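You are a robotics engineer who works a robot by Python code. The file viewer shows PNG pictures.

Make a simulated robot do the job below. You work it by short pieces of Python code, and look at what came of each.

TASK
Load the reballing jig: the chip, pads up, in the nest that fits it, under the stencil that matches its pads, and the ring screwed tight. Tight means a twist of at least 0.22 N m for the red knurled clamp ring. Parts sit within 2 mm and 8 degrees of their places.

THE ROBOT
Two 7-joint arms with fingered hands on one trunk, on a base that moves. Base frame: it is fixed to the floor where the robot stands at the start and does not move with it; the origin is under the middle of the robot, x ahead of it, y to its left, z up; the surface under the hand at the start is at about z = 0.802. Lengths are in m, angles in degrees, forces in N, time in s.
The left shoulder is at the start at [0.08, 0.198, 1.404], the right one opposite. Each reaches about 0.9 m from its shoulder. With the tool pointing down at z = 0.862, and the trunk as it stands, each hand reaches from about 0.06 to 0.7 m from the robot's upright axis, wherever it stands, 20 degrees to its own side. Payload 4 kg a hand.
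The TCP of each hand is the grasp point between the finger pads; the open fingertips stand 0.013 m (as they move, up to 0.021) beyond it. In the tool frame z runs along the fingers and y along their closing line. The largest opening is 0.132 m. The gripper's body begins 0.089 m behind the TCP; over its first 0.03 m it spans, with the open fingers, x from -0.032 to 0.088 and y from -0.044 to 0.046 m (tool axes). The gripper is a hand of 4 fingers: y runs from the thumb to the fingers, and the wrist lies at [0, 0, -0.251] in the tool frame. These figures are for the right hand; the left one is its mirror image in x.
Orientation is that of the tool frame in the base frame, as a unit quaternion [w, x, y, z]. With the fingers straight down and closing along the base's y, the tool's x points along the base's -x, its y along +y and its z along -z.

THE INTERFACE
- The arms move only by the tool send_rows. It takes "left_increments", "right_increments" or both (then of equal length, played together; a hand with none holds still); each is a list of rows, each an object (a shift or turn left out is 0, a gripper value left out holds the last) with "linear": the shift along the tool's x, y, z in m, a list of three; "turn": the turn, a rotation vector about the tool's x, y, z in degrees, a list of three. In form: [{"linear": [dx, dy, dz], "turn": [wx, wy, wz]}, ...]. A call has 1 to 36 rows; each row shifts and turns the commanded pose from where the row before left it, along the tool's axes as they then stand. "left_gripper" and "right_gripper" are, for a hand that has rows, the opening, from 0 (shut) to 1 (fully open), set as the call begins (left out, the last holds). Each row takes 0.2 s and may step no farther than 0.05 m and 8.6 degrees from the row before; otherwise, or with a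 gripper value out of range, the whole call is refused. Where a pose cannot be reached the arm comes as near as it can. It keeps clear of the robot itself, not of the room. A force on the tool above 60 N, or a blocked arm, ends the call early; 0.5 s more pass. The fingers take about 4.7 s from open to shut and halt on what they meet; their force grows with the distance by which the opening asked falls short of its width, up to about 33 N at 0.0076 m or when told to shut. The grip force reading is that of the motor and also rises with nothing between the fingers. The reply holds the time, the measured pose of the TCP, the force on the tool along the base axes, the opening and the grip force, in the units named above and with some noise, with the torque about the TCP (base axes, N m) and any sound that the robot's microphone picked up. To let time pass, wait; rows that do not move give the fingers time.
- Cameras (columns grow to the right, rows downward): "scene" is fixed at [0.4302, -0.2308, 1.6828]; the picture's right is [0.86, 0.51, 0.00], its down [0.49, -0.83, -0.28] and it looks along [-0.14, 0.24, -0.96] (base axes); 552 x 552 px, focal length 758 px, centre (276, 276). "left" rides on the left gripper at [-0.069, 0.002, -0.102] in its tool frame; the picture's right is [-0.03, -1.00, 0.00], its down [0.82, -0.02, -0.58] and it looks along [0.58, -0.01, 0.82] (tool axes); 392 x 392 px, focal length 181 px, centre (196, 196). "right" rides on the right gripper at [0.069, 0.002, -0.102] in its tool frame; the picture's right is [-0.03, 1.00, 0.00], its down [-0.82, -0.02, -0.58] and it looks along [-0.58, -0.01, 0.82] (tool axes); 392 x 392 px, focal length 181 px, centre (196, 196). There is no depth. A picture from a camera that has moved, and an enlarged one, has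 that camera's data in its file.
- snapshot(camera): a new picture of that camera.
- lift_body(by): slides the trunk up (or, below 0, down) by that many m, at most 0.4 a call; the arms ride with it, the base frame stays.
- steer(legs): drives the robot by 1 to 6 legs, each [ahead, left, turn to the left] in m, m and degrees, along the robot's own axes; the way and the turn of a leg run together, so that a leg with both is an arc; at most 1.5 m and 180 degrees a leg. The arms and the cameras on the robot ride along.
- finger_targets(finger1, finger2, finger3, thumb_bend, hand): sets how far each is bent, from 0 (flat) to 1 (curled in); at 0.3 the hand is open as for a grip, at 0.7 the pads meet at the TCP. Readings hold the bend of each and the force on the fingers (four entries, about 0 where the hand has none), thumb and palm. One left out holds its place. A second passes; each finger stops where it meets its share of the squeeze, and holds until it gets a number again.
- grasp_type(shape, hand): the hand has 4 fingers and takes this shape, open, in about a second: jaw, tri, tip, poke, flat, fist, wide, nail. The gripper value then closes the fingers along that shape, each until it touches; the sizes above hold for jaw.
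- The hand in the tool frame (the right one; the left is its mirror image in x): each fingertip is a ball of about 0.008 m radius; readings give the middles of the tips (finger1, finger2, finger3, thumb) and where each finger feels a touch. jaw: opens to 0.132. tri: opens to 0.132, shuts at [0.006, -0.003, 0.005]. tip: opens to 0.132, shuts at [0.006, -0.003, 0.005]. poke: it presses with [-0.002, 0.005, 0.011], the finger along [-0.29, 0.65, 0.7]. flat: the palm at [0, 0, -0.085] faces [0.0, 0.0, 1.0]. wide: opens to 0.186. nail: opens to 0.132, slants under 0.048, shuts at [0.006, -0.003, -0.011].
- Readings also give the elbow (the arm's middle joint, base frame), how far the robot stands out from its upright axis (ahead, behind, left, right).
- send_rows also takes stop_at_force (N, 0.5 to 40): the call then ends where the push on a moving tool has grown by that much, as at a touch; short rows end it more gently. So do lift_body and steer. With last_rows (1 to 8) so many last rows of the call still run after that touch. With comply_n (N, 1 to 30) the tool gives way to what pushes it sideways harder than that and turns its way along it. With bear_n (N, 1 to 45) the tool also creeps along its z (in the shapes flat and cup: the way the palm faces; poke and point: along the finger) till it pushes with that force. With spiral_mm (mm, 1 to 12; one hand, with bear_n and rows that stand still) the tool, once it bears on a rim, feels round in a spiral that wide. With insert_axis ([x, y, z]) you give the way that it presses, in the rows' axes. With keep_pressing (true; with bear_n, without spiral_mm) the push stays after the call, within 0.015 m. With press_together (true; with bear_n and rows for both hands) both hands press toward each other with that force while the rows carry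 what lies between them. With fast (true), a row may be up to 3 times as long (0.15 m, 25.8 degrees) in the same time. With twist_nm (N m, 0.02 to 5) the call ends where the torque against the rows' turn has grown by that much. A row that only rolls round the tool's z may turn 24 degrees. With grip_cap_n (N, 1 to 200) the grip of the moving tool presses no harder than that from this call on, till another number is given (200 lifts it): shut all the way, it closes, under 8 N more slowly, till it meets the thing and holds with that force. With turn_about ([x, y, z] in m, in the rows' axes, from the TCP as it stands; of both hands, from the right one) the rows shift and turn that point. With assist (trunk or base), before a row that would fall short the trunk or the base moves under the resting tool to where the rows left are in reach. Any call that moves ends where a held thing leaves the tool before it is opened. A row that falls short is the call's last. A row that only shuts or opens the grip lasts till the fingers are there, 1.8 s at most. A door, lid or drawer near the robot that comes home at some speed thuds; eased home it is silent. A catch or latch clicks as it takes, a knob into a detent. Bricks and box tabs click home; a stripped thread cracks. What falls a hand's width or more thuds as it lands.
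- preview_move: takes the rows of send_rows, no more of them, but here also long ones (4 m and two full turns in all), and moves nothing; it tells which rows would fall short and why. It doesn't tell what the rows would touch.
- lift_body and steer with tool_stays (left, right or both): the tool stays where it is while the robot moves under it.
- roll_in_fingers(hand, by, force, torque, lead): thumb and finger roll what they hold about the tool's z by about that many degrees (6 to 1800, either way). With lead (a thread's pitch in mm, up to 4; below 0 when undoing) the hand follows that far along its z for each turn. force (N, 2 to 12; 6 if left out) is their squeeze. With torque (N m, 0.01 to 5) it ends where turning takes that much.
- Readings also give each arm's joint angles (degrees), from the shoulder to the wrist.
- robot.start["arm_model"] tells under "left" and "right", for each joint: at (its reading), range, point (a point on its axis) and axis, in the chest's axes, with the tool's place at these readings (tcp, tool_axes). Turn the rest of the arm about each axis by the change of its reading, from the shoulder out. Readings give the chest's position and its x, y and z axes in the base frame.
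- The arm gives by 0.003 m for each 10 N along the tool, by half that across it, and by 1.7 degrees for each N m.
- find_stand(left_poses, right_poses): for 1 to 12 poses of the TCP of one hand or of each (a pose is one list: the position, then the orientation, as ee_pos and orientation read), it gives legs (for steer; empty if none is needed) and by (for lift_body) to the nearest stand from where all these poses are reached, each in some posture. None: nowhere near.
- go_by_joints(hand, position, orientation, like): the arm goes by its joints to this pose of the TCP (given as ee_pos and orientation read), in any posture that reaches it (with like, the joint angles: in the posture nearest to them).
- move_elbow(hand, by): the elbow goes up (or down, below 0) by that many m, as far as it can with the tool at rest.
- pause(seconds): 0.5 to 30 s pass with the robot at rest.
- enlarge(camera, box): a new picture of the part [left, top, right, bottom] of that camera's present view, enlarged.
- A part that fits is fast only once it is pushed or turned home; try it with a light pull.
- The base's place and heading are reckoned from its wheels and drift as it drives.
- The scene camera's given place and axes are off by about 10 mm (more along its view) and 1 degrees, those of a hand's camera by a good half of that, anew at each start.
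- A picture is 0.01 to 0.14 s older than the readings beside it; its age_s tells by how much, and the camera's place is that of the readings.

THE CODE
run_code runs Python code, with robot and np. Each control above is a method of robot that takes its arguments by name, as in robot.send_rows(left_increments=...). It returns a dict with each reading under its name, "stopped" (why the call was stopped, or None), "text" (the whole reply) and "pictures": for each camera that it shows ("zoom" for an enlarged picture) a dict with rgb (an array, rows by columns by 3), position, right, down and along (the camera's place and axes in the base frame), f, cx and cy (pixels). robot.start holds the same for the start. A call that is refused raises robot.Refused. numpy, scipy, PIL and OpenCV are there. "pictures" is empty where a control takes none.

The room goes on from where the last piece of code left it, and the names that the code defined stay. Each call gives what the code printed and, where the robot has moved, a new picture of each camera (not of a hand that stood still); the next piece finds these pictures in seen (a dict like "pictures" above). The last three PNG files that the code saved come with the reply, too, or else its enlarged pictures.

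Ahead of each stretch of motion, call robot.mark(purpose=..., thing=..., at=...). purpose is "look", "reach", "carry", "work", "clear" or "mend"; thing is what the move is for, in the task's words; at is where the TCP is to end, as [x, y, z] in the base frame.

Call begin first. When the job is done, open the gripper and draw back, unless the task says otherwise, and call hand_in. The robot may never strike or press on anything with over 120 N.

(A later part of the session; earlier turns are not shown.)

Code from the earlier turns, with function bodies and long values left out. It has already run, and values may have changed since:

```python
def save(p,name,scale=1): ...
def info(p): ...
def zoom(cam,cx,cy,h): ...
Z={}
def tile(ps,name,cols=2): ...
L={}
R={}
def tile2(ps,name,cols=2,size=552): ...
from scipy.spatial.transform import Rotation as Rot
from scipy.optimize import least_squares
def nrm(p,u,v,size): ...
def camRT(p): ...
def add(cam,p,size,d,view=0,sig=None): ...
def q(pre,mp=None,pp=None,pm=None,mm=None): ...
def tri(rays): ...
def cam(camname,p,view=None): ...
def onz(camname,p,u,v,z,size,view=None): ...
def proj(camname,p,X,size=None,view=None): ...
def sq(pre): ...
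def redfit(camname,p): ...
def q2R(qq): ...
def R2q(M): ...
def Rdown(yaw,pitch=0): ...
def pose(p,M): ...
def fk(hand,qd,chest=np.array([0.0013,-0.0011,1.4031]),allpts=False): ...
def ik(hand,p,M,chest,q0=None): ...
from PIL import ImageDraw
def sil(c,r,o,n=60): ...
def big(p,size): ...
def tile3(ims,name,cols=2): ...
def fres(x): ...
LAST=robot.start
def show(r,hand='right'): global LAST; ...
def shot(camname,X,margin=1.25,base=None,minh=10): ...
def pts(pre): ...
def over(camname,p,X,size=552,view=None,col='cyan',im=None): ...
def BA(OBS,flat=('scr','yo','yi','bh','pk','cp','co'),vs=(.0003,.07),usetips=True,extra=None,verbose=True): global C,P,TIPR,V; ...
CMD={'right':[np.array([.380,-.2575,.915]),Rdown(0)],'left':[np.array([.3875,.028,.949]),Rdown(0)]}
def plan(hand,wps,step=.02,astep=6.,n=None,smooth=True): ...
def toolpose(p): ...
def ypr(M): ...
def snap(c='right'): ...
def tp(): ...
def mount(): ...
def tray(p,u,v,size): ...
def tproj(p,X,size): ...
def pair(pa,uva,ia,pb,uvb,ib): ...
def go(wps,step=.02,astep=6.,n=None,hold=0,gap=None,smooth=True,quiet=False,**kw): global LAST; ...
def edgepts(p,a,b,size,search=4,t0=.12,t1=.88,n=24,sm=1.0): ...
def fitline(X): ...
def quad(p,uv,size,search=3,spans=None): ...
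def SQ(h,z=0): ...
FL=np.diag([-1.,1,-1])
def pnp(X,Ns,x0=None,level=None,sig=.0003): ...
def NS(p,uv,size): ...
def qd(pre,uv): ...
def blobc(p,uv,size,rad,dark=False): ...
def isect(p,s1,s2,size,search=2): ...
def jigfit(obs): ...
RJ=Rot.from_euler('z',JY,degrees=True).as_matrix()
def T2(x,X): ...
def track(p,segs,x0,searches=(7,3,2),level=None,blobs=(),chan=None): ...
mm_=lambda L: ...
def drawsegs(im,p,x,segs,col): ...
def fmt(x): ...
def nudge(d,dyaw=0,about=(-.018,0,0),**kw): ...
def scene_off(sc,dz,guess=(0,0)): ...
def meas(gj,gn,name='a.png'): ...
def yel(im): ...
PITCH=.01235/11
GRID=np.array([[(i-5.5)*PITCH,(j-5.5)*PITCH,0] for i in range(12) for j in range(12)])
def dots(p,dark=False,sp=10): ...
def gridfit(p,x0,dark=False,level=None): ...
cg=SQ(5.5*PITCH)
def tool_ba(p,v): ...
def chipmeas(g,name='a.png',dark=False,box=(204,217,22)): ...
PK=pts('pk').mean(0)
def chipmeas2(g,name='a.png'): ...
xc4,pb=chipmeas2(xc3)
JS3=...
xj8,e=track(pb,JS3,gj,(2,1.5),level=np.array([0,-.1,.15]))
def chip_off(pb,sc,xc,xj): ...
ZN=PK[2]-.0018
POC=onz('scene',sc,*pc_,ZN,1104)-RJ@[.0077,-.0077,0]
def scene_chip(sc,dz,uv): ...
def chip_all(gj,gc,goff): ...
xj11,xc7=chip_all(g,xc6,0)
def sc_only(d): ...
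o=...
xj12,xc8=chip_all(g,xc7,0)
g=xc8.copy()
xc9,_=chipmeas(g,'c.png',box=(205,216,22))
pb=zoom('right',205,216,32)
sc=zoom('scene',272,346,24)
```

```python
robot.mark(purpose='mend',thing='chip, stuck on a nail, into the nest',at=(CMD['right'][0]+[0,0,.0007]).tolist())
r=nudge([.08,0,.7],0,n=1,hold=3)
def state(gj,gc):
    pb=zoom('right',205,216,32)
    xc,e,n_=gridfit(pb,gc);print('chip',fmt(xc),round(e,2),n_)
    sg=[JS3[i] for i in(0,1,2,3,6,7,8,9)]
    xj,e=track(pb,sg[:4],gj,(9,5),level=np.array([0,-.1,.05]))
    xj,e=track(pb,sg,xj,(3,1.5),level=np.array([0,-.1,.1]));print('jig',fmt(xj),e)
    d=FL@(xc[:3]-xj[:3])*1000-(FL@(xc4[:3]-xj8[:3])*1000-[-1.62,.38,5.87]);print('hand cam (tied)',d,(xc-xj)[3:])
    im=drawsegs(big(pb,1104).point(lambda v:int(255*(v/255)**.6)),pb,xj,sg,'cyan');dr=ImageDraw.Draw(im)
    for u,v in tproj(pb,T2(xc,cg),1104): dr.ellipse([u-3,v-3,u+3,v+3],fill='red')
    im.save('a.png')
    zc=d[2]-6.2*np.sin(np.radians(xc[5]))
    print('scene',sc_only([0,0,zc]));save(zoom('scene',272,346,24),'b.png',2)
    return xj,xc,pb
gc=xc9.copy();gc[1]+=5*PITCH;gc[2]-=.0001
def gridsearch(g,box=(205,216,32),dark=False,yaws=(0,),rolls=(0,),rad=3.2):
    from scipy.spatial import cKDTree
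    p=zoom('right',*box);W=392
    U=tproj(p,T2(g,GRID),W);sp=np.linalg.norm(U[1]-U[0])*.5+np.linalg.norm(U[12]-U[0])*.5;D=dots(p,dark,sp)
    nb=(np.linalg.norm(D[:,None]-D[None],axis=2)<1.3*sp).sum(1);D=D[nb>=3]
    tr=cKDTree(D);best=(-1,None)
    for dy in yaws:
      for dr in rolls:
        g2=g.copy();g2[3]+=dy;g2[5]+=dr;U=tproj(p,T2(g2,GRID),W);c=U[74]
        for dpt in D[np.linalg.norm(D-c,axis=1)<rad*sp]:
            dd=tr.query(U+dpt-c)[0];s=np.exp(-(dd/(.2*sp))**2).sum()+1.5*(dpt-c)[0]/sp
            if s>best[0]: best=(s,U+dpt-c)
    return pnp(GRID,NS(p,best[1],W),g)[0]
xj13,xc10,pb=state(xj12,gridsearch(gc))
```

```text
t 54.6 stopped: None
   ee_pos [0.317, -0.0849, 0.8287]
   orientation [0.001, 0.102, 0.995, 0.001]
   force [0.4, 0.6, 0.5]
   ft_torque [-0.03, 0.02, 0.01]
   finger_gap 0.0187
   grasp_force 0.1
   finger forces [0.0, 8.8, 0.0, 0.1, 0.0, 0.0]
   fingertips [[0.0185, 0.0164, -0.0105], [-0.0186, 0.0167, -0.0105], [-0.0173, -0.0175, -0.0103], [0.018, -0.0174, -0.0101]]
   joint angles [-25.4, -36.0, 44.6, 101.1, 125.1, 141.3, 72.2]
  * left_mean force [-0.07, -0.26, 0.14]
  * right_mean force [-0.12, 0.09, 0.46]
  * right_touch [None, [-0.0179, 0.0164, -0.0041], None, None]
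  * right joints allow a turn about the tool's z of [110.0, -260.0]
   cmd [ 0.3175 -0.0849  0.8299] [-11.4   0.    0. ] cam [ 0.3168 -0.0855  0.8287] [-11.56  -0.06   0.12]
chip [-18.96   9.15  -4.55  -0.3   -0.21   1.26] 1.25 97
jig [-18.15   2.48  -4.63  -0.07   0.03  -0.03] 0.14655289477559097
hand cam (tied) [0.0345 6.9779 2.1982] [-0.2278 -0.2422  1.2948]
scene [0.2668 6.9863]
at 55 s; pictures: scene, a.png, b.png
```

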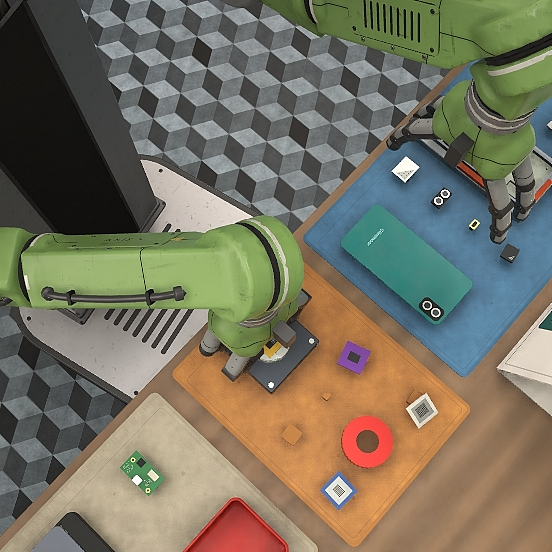

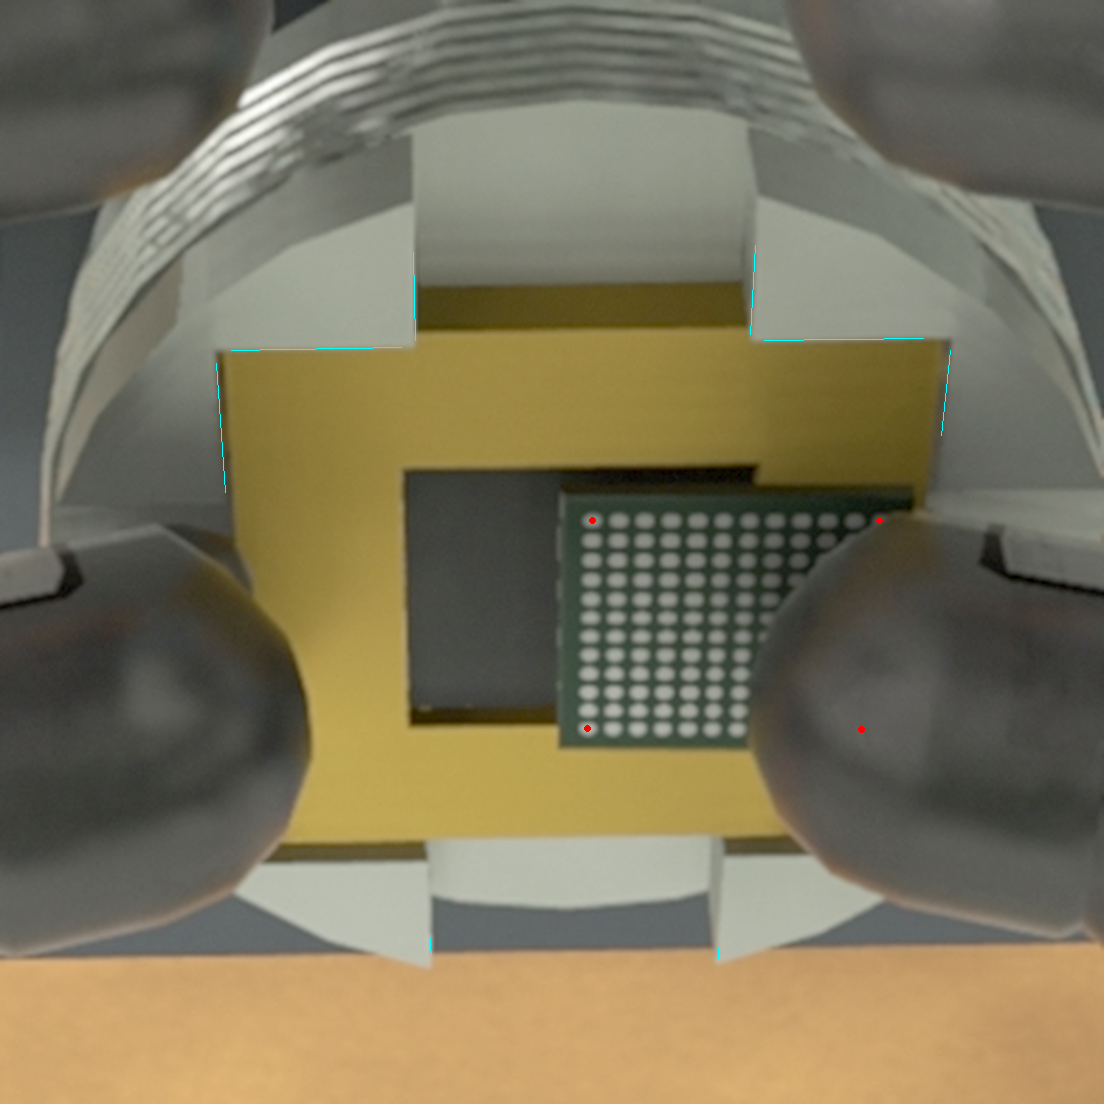

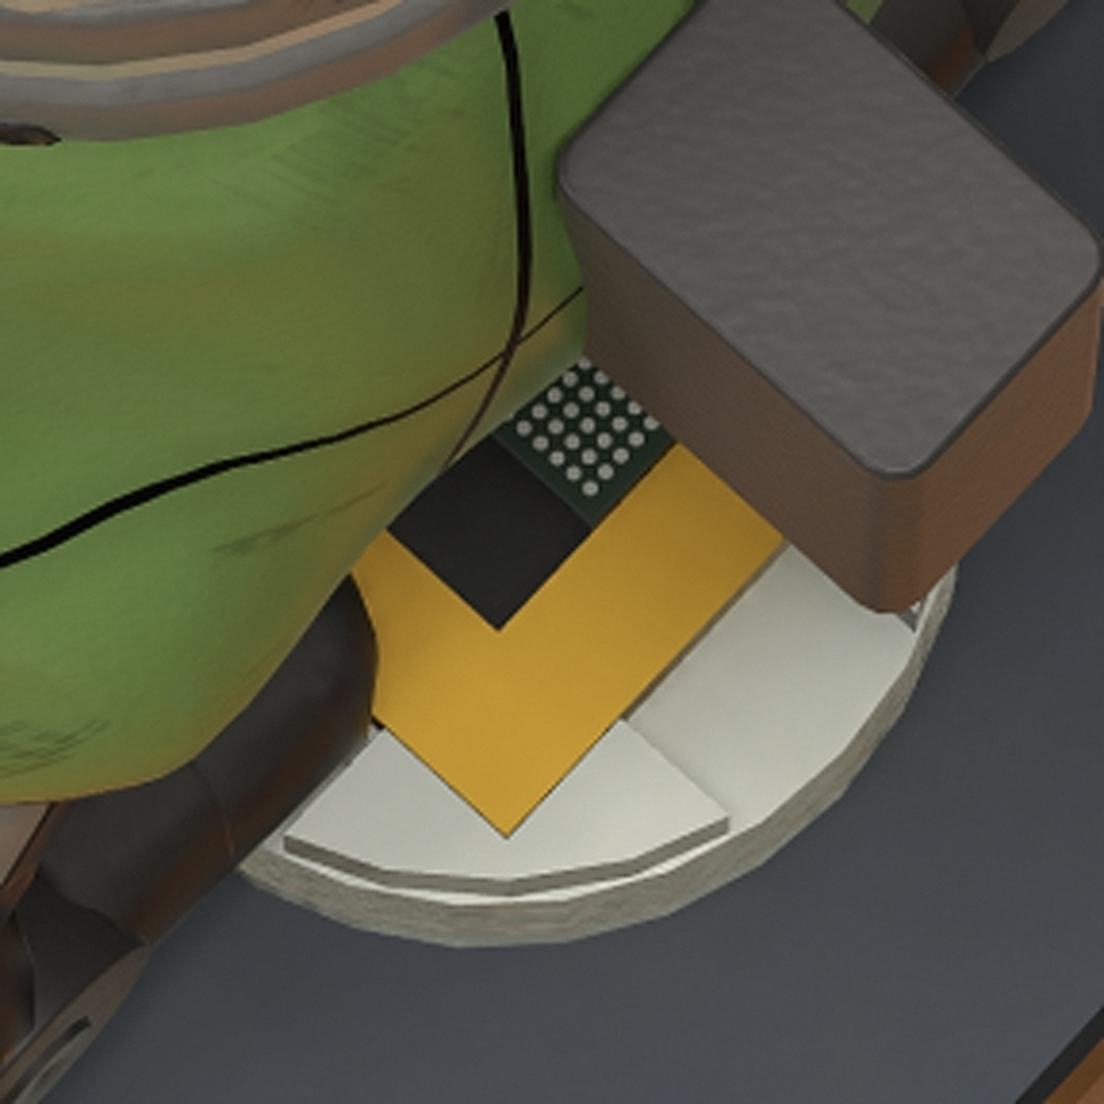

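```python
p,M=CMD['right'];a=p+RJ@np.array([-.25,.3,-1.0])/1000;b=a+RJ@np.array([0,3.0,0])/1000
r=go([(a,None),(b,None)],n=7,smooth=False,hold=2,stop_at_force=12)
g=xj13.copy();g[:3]-=FL@np.array([-.25,2.8,-.5])/1000
gc=xc10.copy();gc[1]-=.001;gc[2]=-.0052
xj14,xc11,pb=state(g,gridsearch(gc,rolls=(0,2,4),yaws=(-2,0,2)))
```

```text
t 56.7 stopped: None
   ee_pos [0.3191, -0.0809, 0.8304]
   orientation [0.001, 0.102, 0.995, 0.0]
   force [-0.7, -0.2, 3.1]
   ft_torque [-0.02, -0.05, 0.01]
   finger_gap 0.0183
   grasp_force 0.1
   finger forces [0.0, 0.6, 1.6, 0.1, 0.0, 0.1]
   fingertips [[0.0185, 0.0164, -0.0105], [-0.0186, 0.0167, -0.0105], [-0.0173, -0.0175, -0.0103], [0.018, -0.0174, -0.0101]]
   joint angles [-26.1, -35.6, 44.4, 100.9, 125.1, 141.3, 72.9]
  * left_mean force [-0.01, -0.07, 0.25]
  * right_mean force [-0.13, 0.0, 1.91]
  * right_touch [None, [-0.0176, 0.0111, -0.0034], [-0.0175, -0.0129, -0.0026], None]
  * right joints allow a turn about the tool's z of [110.0, -260.0]
   cmd [ 0.3179 -0.0816  0.8289] [-11.4   0.    0. ] cam [ 0.3177 -0.0819  0.8271] [-11.61  -0.14   0.14]
chip [-19.79   5.77  -4.32   0.24  -0.14  -0.14] 1.08 126
jig [-19.    -1.02  -4.04  -0.18   0.05  -0.14] 0.20410715253268227
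hand cam (tied) [0.0095 7.1042 2.5672] [ 0.4123 -0.186   0.0013]
scene [1.0966 5.8247]
at 57 s; pictures: scene, right, a.png, b.png
```

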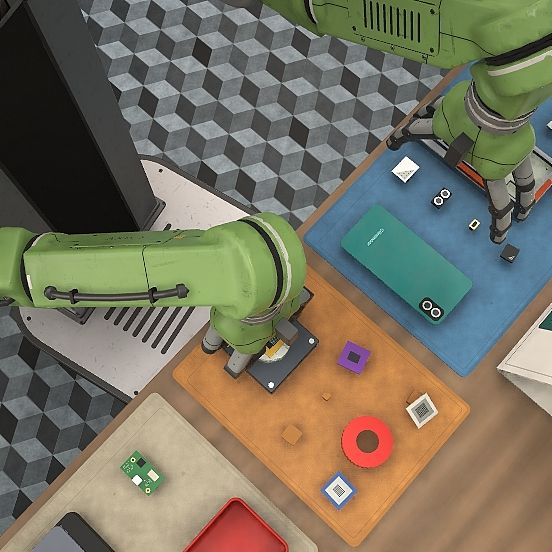

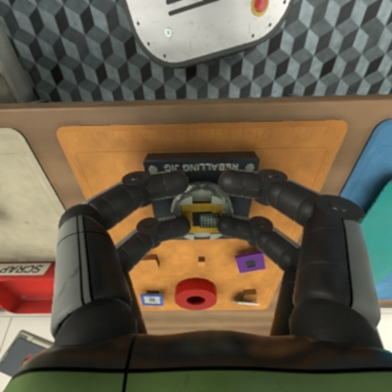

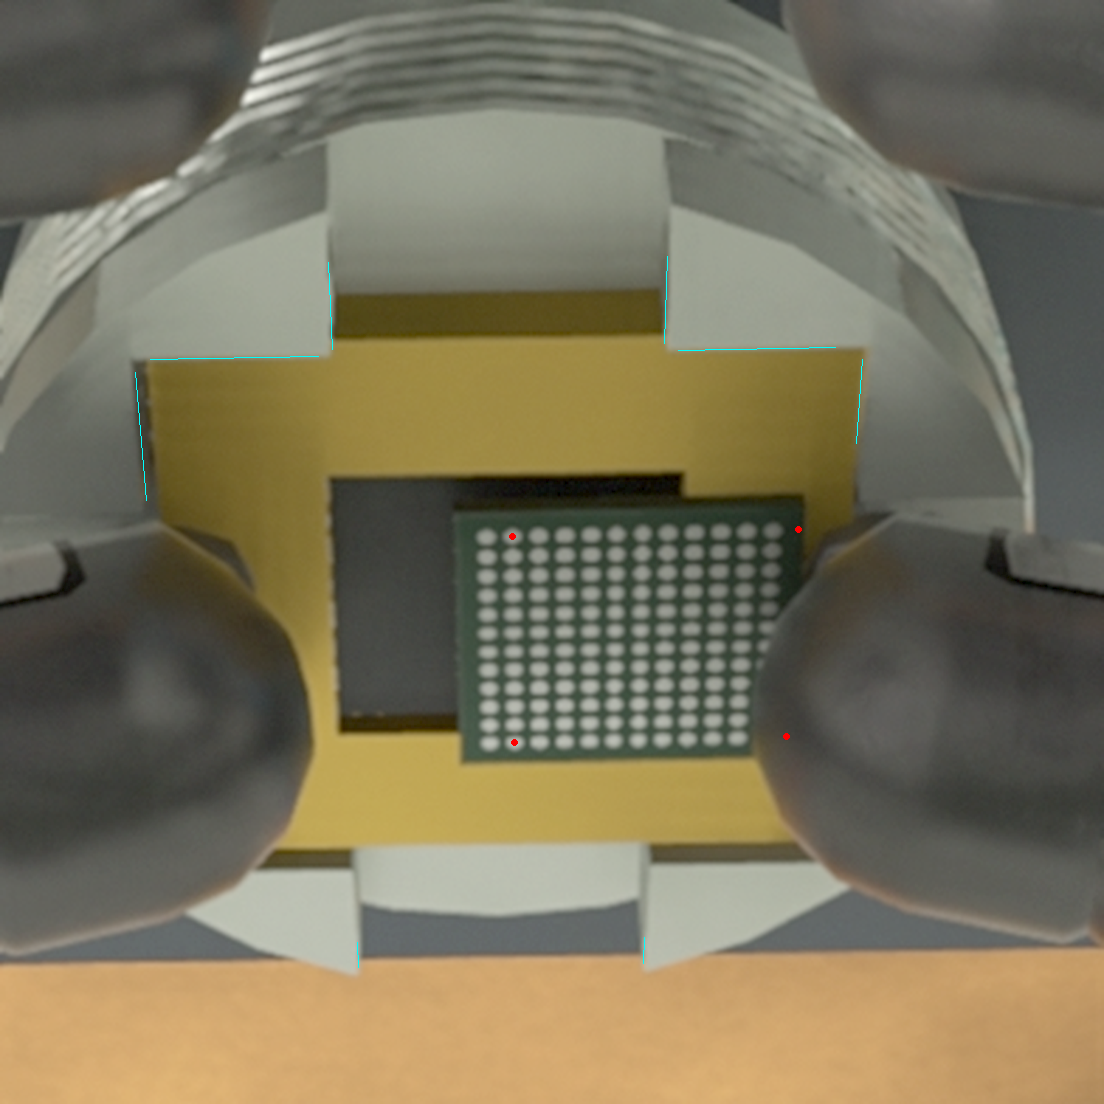

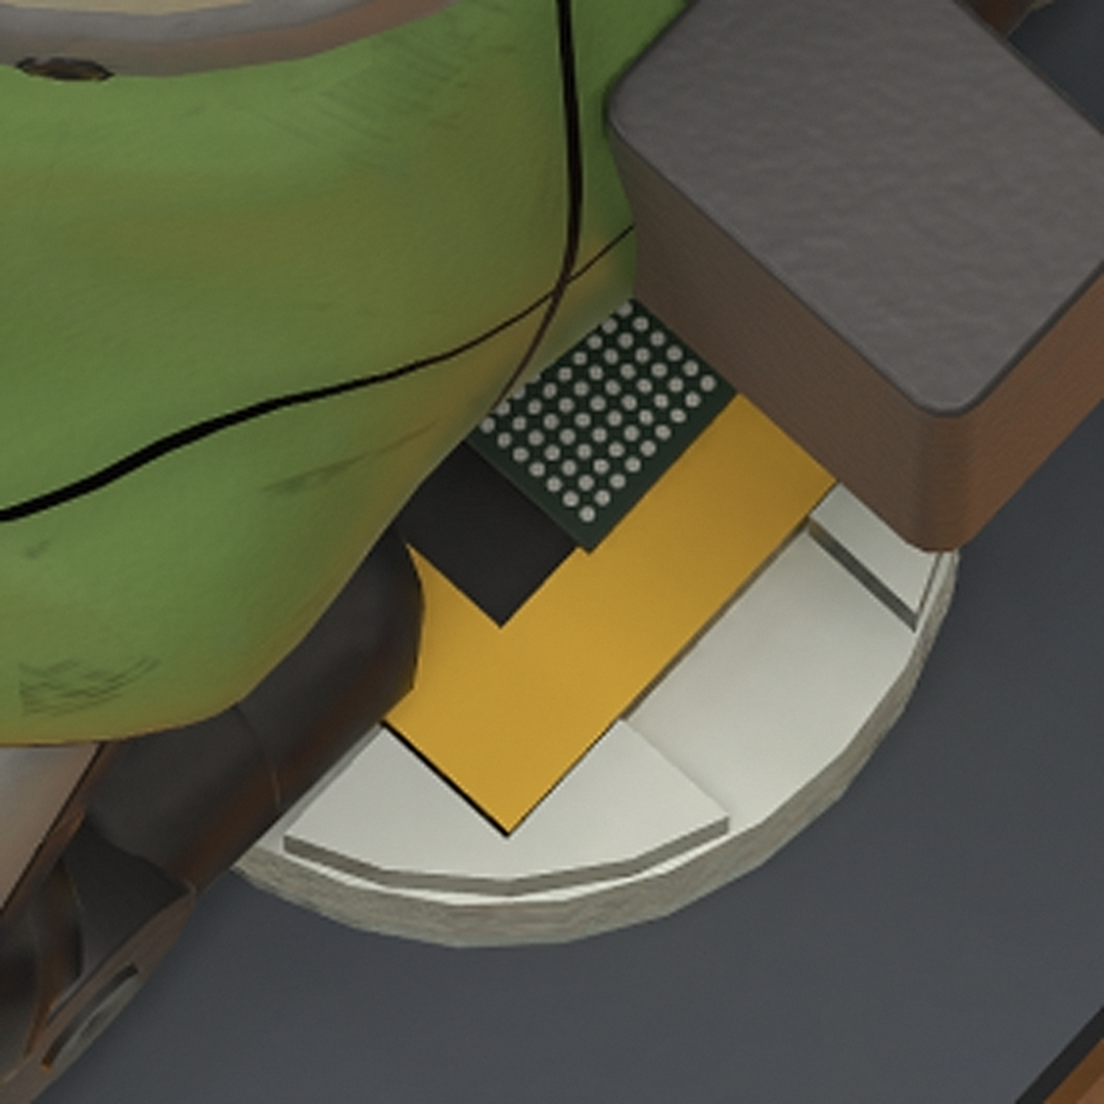

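```python
ZN=PK[2]-.0012
def pocket_scene():
    global POC
    sc=zoom('scene',272,346,24)
    U=lambda x,y: proj('scene',sc,np.r_[POC[:2],ZN]+RJ@np.array([x,y,0])/1000,1104)[0]
    c=isect(sc,(U(4.5,-7.7),U(7.2,-7.7)),(U(7.7,-7),U(7.7,-6)),1104,7)
    POC=onz('scene',sc,*c,ZN,1104)-RJ@[.0077,-.0077,0];print('pocket corner',c,'centre rel. jig',RJ.T@(POC-PK)*1000)
pocket_scene();o=sc_only([0,0,1.2]);print(o)
p,M=CMD['right'];a=p+RJ@np.array([0,-.7,.2])/1000;b=a+RJ@np.array([-o[0]-.05,-4.2,0])/1000
r=go([(a,None),(b,None)],n=7,smooth=False,hold=2,stop_at_force=8)
g=xj14.copy();g[:3]-=FL@np.array([-.9,-4.8,0])/1000
gc=xc11.copy();gc[1]=.005
xj15,xc12,pb=state(g,gridsearch(gc,rolls=(0,2,4,6),yaws=(-2,0,2),rad=1.2))
pocket_scene();print(sc_only([0,0,1.2]),sc_only([0,0,0]))
```

```text
pocket corner [500.9417 627.8699] centre rel. jig [ 0.0061  0.2009 -1.2   ]
[0.9051 5.445 ]
t 58.7 stopped: None
   ee_pos [0.3161, -0.0855, 0.8284]
   orientation [0.001, 0.102, 0.995, 0.001]
   force [-1.0, -1.1, 0.9]
   ft_torque [-0.03, -0.01, -0.03]
   finger_gap 0.0182
   grasp_force 0.1
   finger forces [0.1, 1.1, 0.0, 0.1, 0.0, 0.0]
   fingertips [[0.0185, 0.0164, -0.0105], [-0.0186, 0.0167, -0.0105], [-0.0173, -0.0175, -0.0103], [0.018, -0.0174, -0.0101]]
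   joint angles [-25.4, -36.3, 44.4, 101.5, 125.2, 141.2, 72.3]
  * left_mean force [0.58, -0.06, -0.18]
  * right_mean force [-0.13, 0.01, 1.68]
  * right_touch [None, [-0.0182, 0.0148, -0.0028], None, None]
  * right joints allow a turn about the tool's z of [110.0, -260.0]
   cmd [ 0.316  -0.0862  0.8291] [-11.4   0.    0. ] cam [ 0.3158 -0.0854  0.8284] [-11.55  -0.04   0.15]
chip [-20.07   4.08  -3.55  -0.8   -0.07   5.55] 1.18 138
jig [-19.48   3.44  -4.73  -0.11   0.03  -0.09] 0.11994481974434534
hand cam (tied) [-0.182   0.9503  1.1056] [-0.6935 -0.0948  5.6433]
scene [0.1004 0.3683]
pocket corner [491.4916 634.4936] centre rel. jig [-0.114  -0.3639 -1.2   ]
[0.3172 0.8371] [0.1495 1.0035]
at 59 s; pictures: scene, right, a.png, b.png
```

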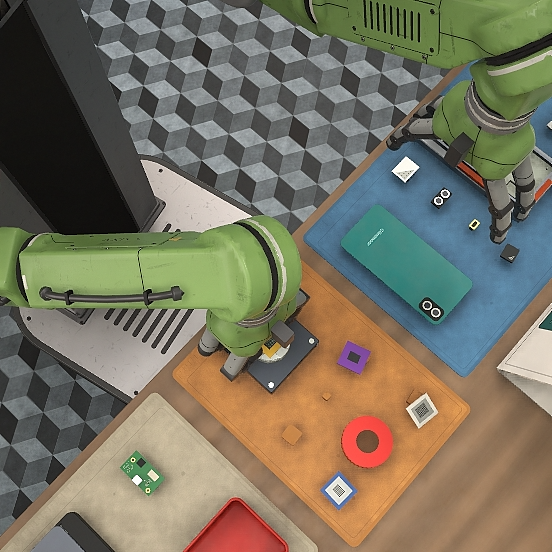

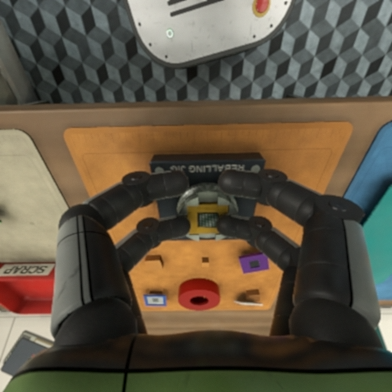

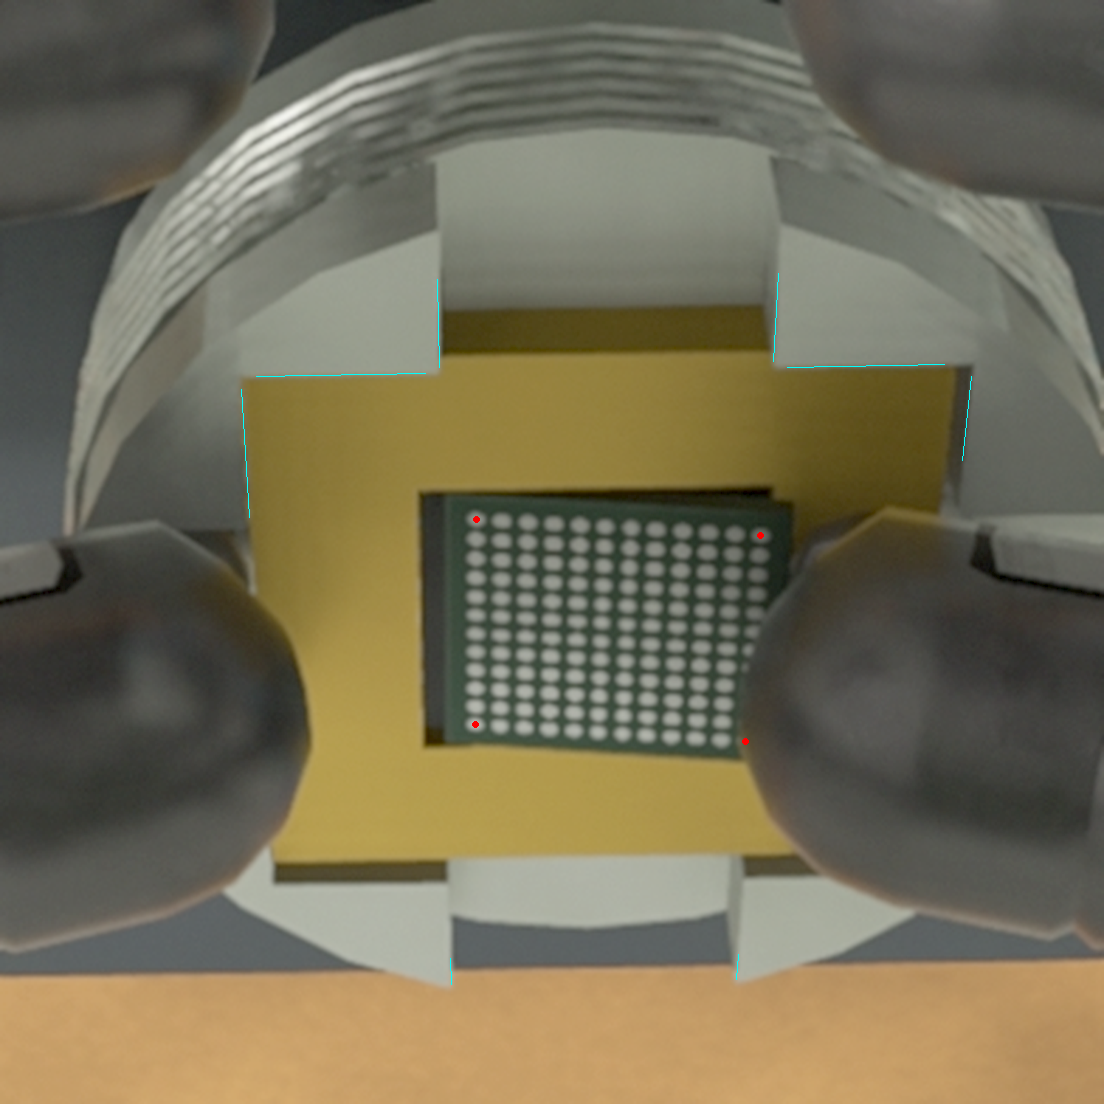

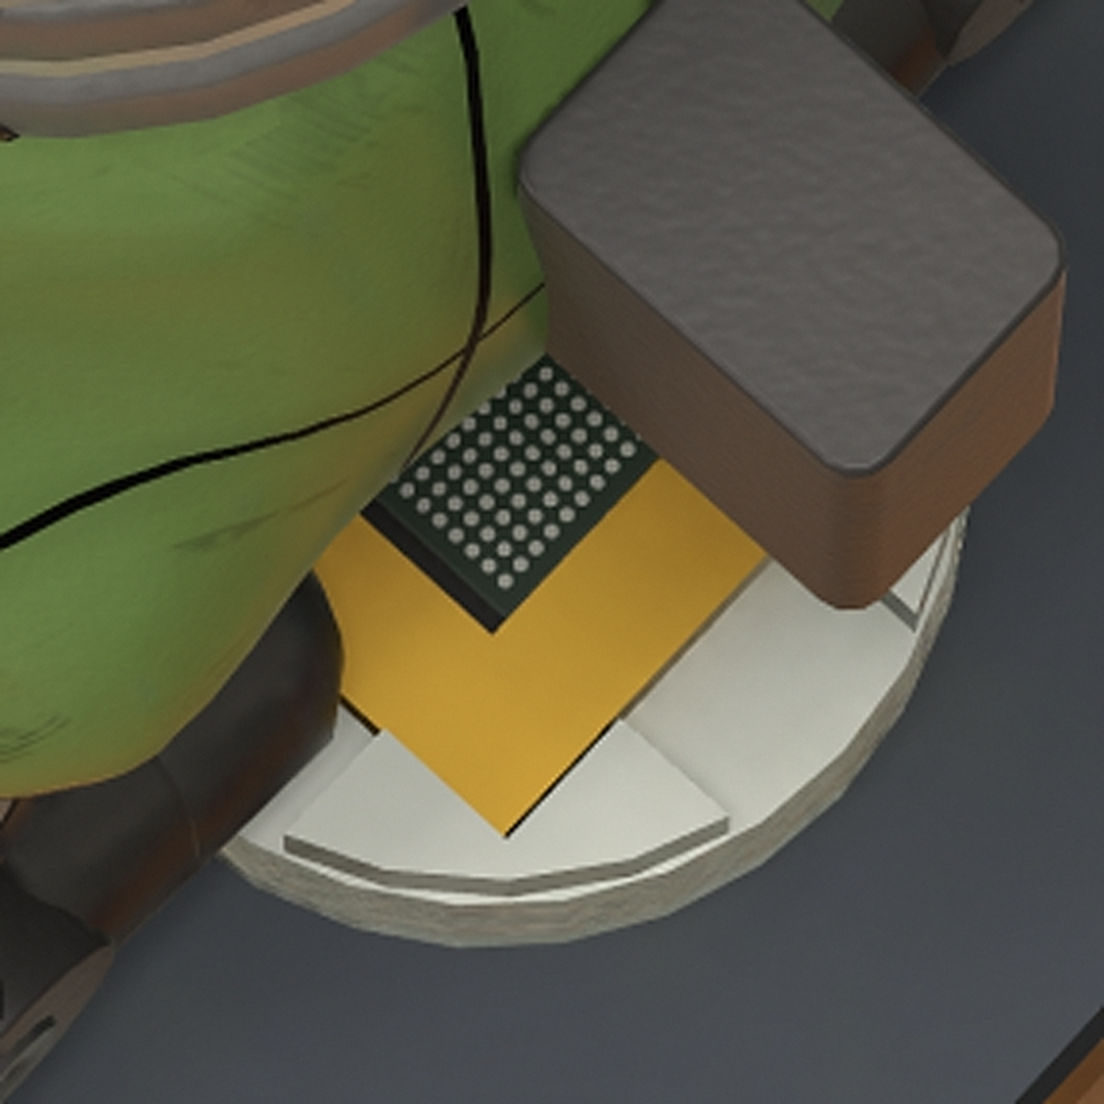

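```python
r=nudge([-.08,-1.1,0],0,n=1,hold=3)
g=xj15.copy();g[:3]-=FL@np.array([0,-1.1,0])/1000
gc=xc12.copy();gc[5]=0;gc[2]=-.003
xj16,xc13,pb=state(g,gridsearch(gc,rolls=(0,2,4,6),yaws=(-1,0,1),rad=.9))
pocket_scene();print(sc_only([0,0,0]))
```

```text
t 59.6 stopped: None
   ee_pos [0.316, -0.0867, 0.8283]
   orientation [0.001, 0.102, 0.995, 0.001]
   force [-0.3, 0.3, 1.7]
   ft_torque [0.0, 0.0, -0.01]
   finger_gap 0.0182
   grasp_force 0.1
   finger forces [0.0, 1.3, 0.1, 0.0, 0.0, 0.0]
   fingertips [[0.0185, 0.0164, -0.0105], [-0.0186, 0.0167, -0.0105], [-0.0173, -0.0175, -0.0103], [0.018, -0.0174, -0.0101]]
   joint angles [-25.3, -36.5, 44.4, 101.8, 125.3, 141.1, 72.2]
  * left_mean force [-0.17, 0.35, 0.24]
  * right_mean force [0.18, 0.55, 1.15]
  * right_touch [None, [-0.0175, 0.0154, -0.0033], None, None]
  * right joints allow a turn about the tool's z of [110.0, -260.0]
   cmd [ 0.3157 -0.0873  0.8291] [-11.4   0.    0. ] cam [ 0.3136 -0.0871  0.8282] [-11.52  -0.13   0.15]
chip [-20.63   4.7   -2.85   0.04  -0.15  -0.27] 1.14 137
jig [-19.94   4.83  -4.9   -0.11   0.04  -0.1 ] 0.12665031109088998
hand cam (tied) [-0.0866  0.1808  0.2305] [ 0.1589 -0.1832 -0.1624]
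scene [0.2479 0.1301]
pocket corner [491.3297 634.5879] centre rel. jig [-0.1167 -0.3729 -1.2   ]
[0.2136 0.1742]
at 60 s; pictures: scene, a.png, b.png
```

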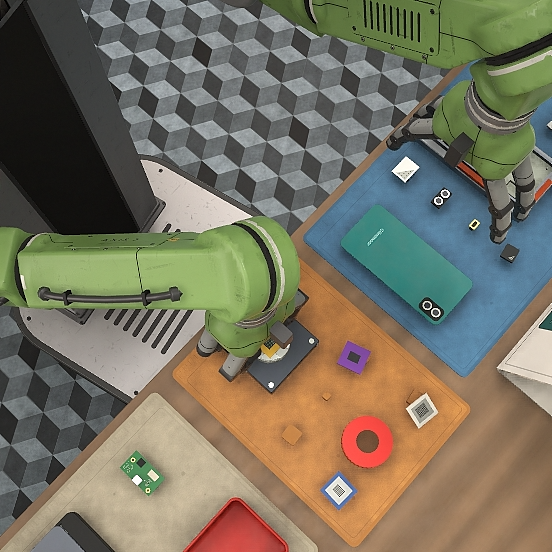

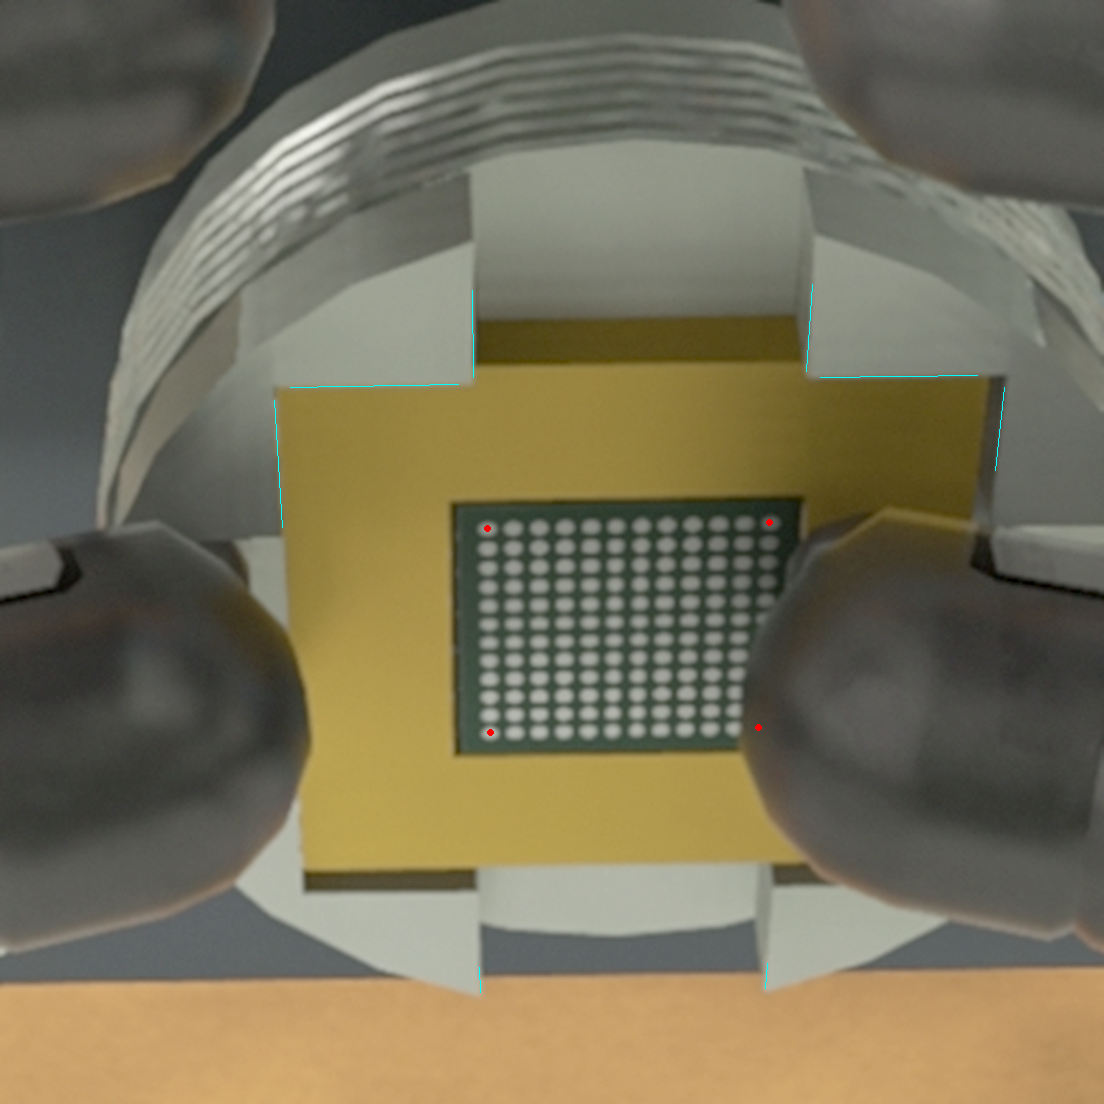

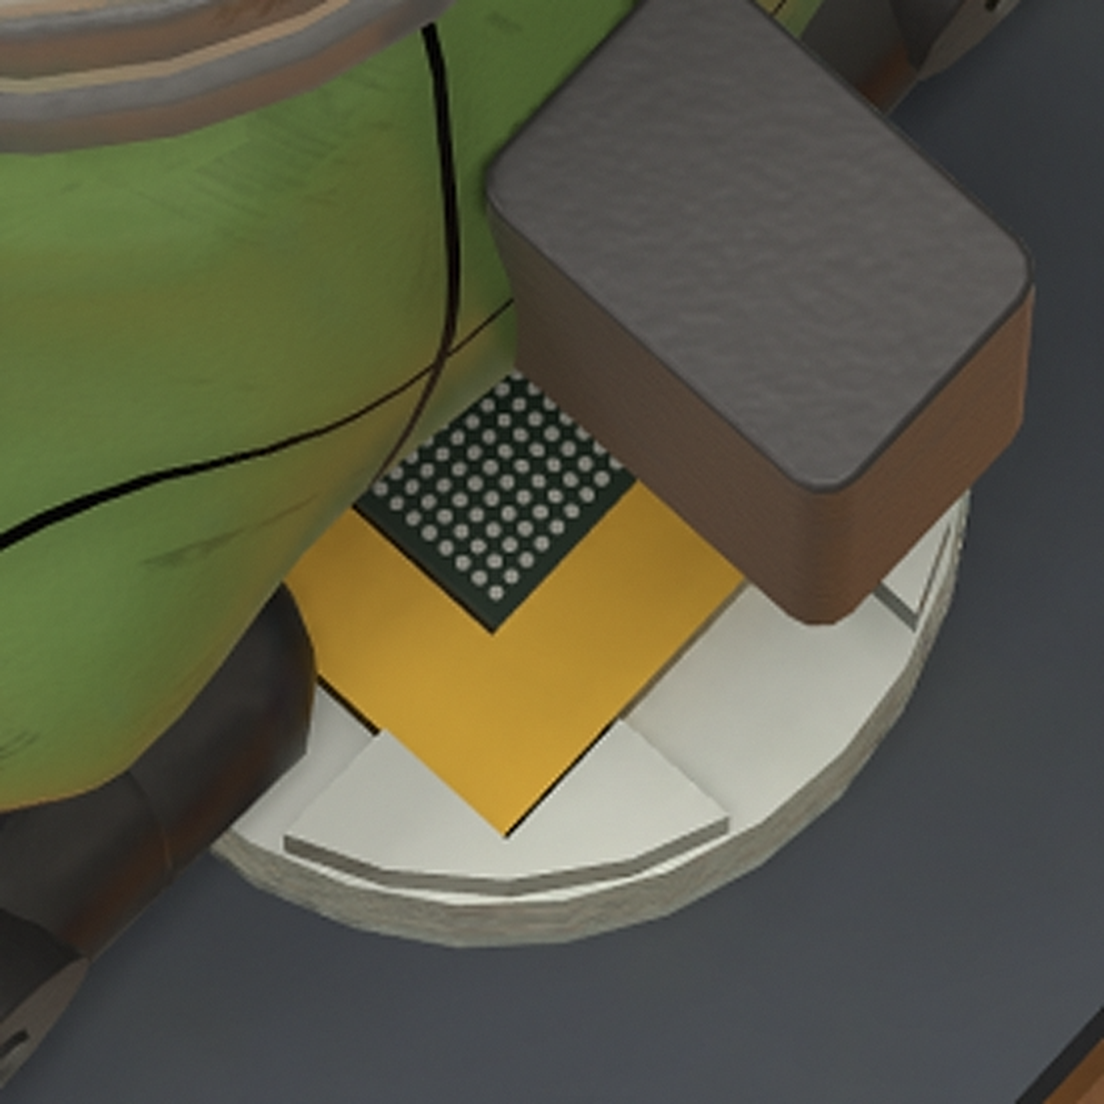

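```python
ringobs={'scene':(Z['ring'],1104,[(560,139),(760,196),(900,340),(960,560),(920,735),(560,952),(310,862),(162,530),(230,310)]),
     'right':(R['ring'],552,[(330,126),(450,175),(492,260),(450,360),(350,440),(235,473),(130,440),(79,340),(130,220)]),
     'left':(L['ring'],552,[(355,41),(450,90),(481,190),(440,340),(340,460),(235,498),(140,440),(110,320),(170,165)])}
def circ(x,t): return np.c_[x[0]+x[3]*np.cos(t),x[1]+x[3]*np.sin(t),np.full(len(t),x[2])]
def circfit(views,x0,search=3):
    x=np.array(x0)
    for it in range(3):
        E=[]
        for c,p,v in views:
            W=np.asarray(p['rgb']).shape[0];U=proj(c,p,circ(x,np.linspace(0,2*np.pi,61)),W,v)
            E.append(np.vstack([edgepts(p,U[i],U[i+1],W,search,.5,.5,1) for i in range(60)]))
        def res(y): return np.concatenate([np.linalg.norm(np.array([onz(c,p,u,w_,y[2],np.asarray(p['rgb']).shape[0],v)[:2] for u,w_ in e])-y[:2],axis=1)-y[3] for (c,p,v),e in zip(views,E)])/.0001
        s=least_squares(res,x,x_scale=.001,loss='cauchy');x=s.x
    return x,np.median(abs(s.fun))*.1
f=least_squares(lambda y:np.concatenate([np.linalg.norm(np.array([onz(c,p,u,v,y[2],s,0)[:2] for u,v in uv])-y[:2],axis=1)-y[3] for c,(p,s,uv) in ringobs.items()]),[.488,-.127,.82,.028],x_scale=.001);print(f.x)
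vw=[('scene',Z['ring'],0),('right',R['ring'],0),('left',L['ring'],0)]
RING,e=circfit(vw,f.x);print('ring top',RING,e,'hole',circfit(vw,np.r_[RING[:3],.0125]))
print('knurl r',[np.linalg.norm(onz('scene',Z['ring'],u,v,RING[2]-.002,1104)[:2]-RING[:2]) for u,v in[(578,962),(648,954),(505,960),(537,137)]])
W4=pts('wo');WC=W4.mean(0);Rw=Rot.align_vectors(W4-WC,SQ(.015))[0].as_matrix();print(WC,Rot.from_matrix(Rw).as_euler('ZYX',degrees=True))
def finger_pts(sx,sy,by):
    b=np.array([sx*.018,sy*by,-.011]);j=b+[0,sy*.0205,-.0076];k=j+np.array([0,sy*.55,-.83])*.03
    return np.r_[np.linspace(b,j,8),np.linspace(j,k,8)],j
def ringdist(X):
    X=np.atleast_2d(X);r_=np.linalg.norm(X[:,:2]-RING[:2],axis=1)
    f=lambda R_,Z_:np.hypot(np.maximum(r_-R_,0),np.maximum(X[:,2]-Z_,0))+np.minimum(0,np.maximum(r_-R_,X[:,2]-Z_))
    return np.minimum(f(RING[3],RING[2]),f(.029,RING[2]-.002))
def stenpose(dx=0,dy=0,dyaw=0,up=0):
    M=Rw@Rot.from_euler('z',dyaw,degrees=True).as_matrix()@FL
    return WC+Rw@[dx,dy,up]-M@[-.018,0,-.0049],M
for by,dx,dy,dyaw in((.0235,0,0,0),(.023,0,.001,0),(.023,.001,.001,0),(.023,0,.001,3),(.0203,0,0,0)):
    p_,M_=stenpose(dx,dy,dyaw);X,j=finger_pts(-1,-1,by)
    cyl=np.array([j+[xx,.0085*np.cos(t),.0085*np.sin(t)] for xx in np.linspace(-.009,.009,9) for t in np.linspace(0,2*np.pi,36)])
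    print(by,dx,dy,dyaw,'capsule',round(ringdist(X@M_.T+p_).min()*1000-8.5,1),'cyl',round(ringdist(cyl@M_.T+p_).min()*1000,1))
ch=np.array(LAST['chest position'])
for dz in(0,-.04):
  for up in(0,.012,.03,.05):
    print(dz,up,ik('right',*stenpose(up=up),ch+[0,0,dz],LAST['right_joint angles']))
```

```text
[ 0.4888 -0.1271  0.8176  0.0283]
ring top [ 0.4888 -0.1269  0.8179  0.0284] 0.06860843292913997 hole (array([ 0.4887, -0.1269,  0.818 ,  0.0129]), np.float64(0.05425302224582821))
knurl r [np.float64(0.02896034544261657), np.float64(0.028919349826783503), np.float64(0.029206400257045413), np.float64(0.028929765344841322)]
[ 0.5266 -0.0634  0.8111] [-22.0755  28.6593  -1.2714]
0.0235 0 0 0 capsule 0.1 cyl 0.3
0.023 0 0.001 0 capsule 1.0 cyl 1.1
0.023 0.001 0.001 0 capsule 1.1 cyl 1.1
0.023 0 0.001 3 capsule 1.3 cyl 1.0
0.0203 0 0 0 capsule 2.2 cyl 2.2
0 0 (array([-10.,  36.,  12.,  38., 137., 145.,  67.]), np.float64(0.0), np.float64(0.0))
0 0.012 (array([-10.,  37.,  13.,  38., 135., 148.,  65.]), np.float64(0.0), np.float64(0.0))
0 0.03 (array([-10.,  39.,  14.,  37., 132., 151.,  62.]), np.float64(0.0), np.float64(0.0))
0 0.05 (array([ -9.,  40.,  15.,  35., 130., 154.,  59.]), np.float64(0.0), np.float64(0.0))
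-0.04 0 (array([-10.,  31.,  25.,  36., 126., 159.,  57.]), np.float64(0.0), np.float64(0.0))
-0.04 0.012 (array([-10.,  32.,  27.,  34., 125., 160.,  55.]), np.float64(0.0), np.float64(0.0))
-0.04 0.03 (array([-10.,  33.,  29.,  30., 123., 162.,  53.]), np.float64(0.0), np.float64(0.0))
-0.04 0.05 (array([ -9.,  36.,  31.,  26., 121., 163.,  52.]), np.float64(0.0), np.float64(0.0))
at 60 s; pictures: none, as the robot has not moved
```

```python
p0,M0=CMD['right']
off=np.array([.0005,.0005,0])
pa_,Ma=stenpose(0,.0007,0,.045);pb_,_=stenpose(0,.0007,0,.012)
wps=[(p0+[0,0,.016],None),(p0+[.012,0,.030],Rdown(-12,1)),(pa_+[-.04,0,.012],Rdown(-20,24)),(pa_+off+[-.006,.001,0],Ma),(stenpose(0,.0007,0,.028)[0]+off,Ma),(pb_+off,Ma)]
rows,_=plan('right',wps,step=.018)
t=robot.preview_move(right_increments=rows)['text'];print(len(rows),t)
if 'fall short' not in t:
    robot.mark(purpose='reach',thing='white stencil that matches the pads',at=stenpose()[0].tolist())
    r=go(wps,step=.018,gap=.029,hold=2)
    pT,MT=tp()
    g=np.r_[MT.T@(pts('wh').mean(0)-pT),Rot.from_matrix(FL@MT.T@Rw).as_euler('ZYX',degrees=True)];print(fmt(g))
    xs,ps=chipmeas(g,'c.png',dark=True,box=(203,207,22))
    S8={'w':zoom('right',203,210,34),'all':zoom('right',180,200,90),'L':shot('left',pts('wo'),3)}
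    save(S8['w'],'a.png',1104/392)
    tile3([big(S8['all'],552),big(S8['L'],552),big(zoom('scene',268,341,30),552)],'b.png')
```

```text
17 every row is in reach
right fingertips at the last pose, as now bent (base frame): [[0.512, -0.037, 0.843], [0.541, -0.049, 0.826], [0.529, -0.081, 0.827], [0.499, -0.069, 0.844]]
t 63.8 stopped: None
   ee_pos [0.5153, -0.0562, 0.8252]
   orientation [-0.245, 0.185, 0.951, 0.039]
   force [0.5, -0.1, -0.5]
   ft_torque [0.0, -0.02, -0.01]
   finger_gap 0.0293
   grasp_force 0.1
   finger forces [0.0, 0.1, 0.1, 0.0, 0.0, 0.1]
   fingertips [[0.018, 0.0232, -0.0115], [-0.0178, 0.0232, -0.0108], [-0.0182, -0.0219, -0.0096], [0.0181, -0.0234, -0.0115]]
   joint angles [-10.3, 37.0, 11.9, 39.6, 134.6, 148.5, 64.5]
  * left_mean force [0.22, 0.27, -0.05]
  * right_mean force [-0.03, -0.17, -0.16]
  * right joints allow a turn about the tool's z of [110.0, -250.0]
   cmd [ 0.5159 -0.0574  0.8259] [-22.08  28.66  -1.27] cam [ 0.5153 -0.0577  0.8245] [-22.06  28.59  -0.99]
[-17.44  -1.12   6.73  -0.01   0.07  -0.28]
grid [-17.8   -0.52   7.25   0.03   0.76   0.06] 0.87 144
at 64 s; pictures: scene, right, c.png, a.png, b.png
```

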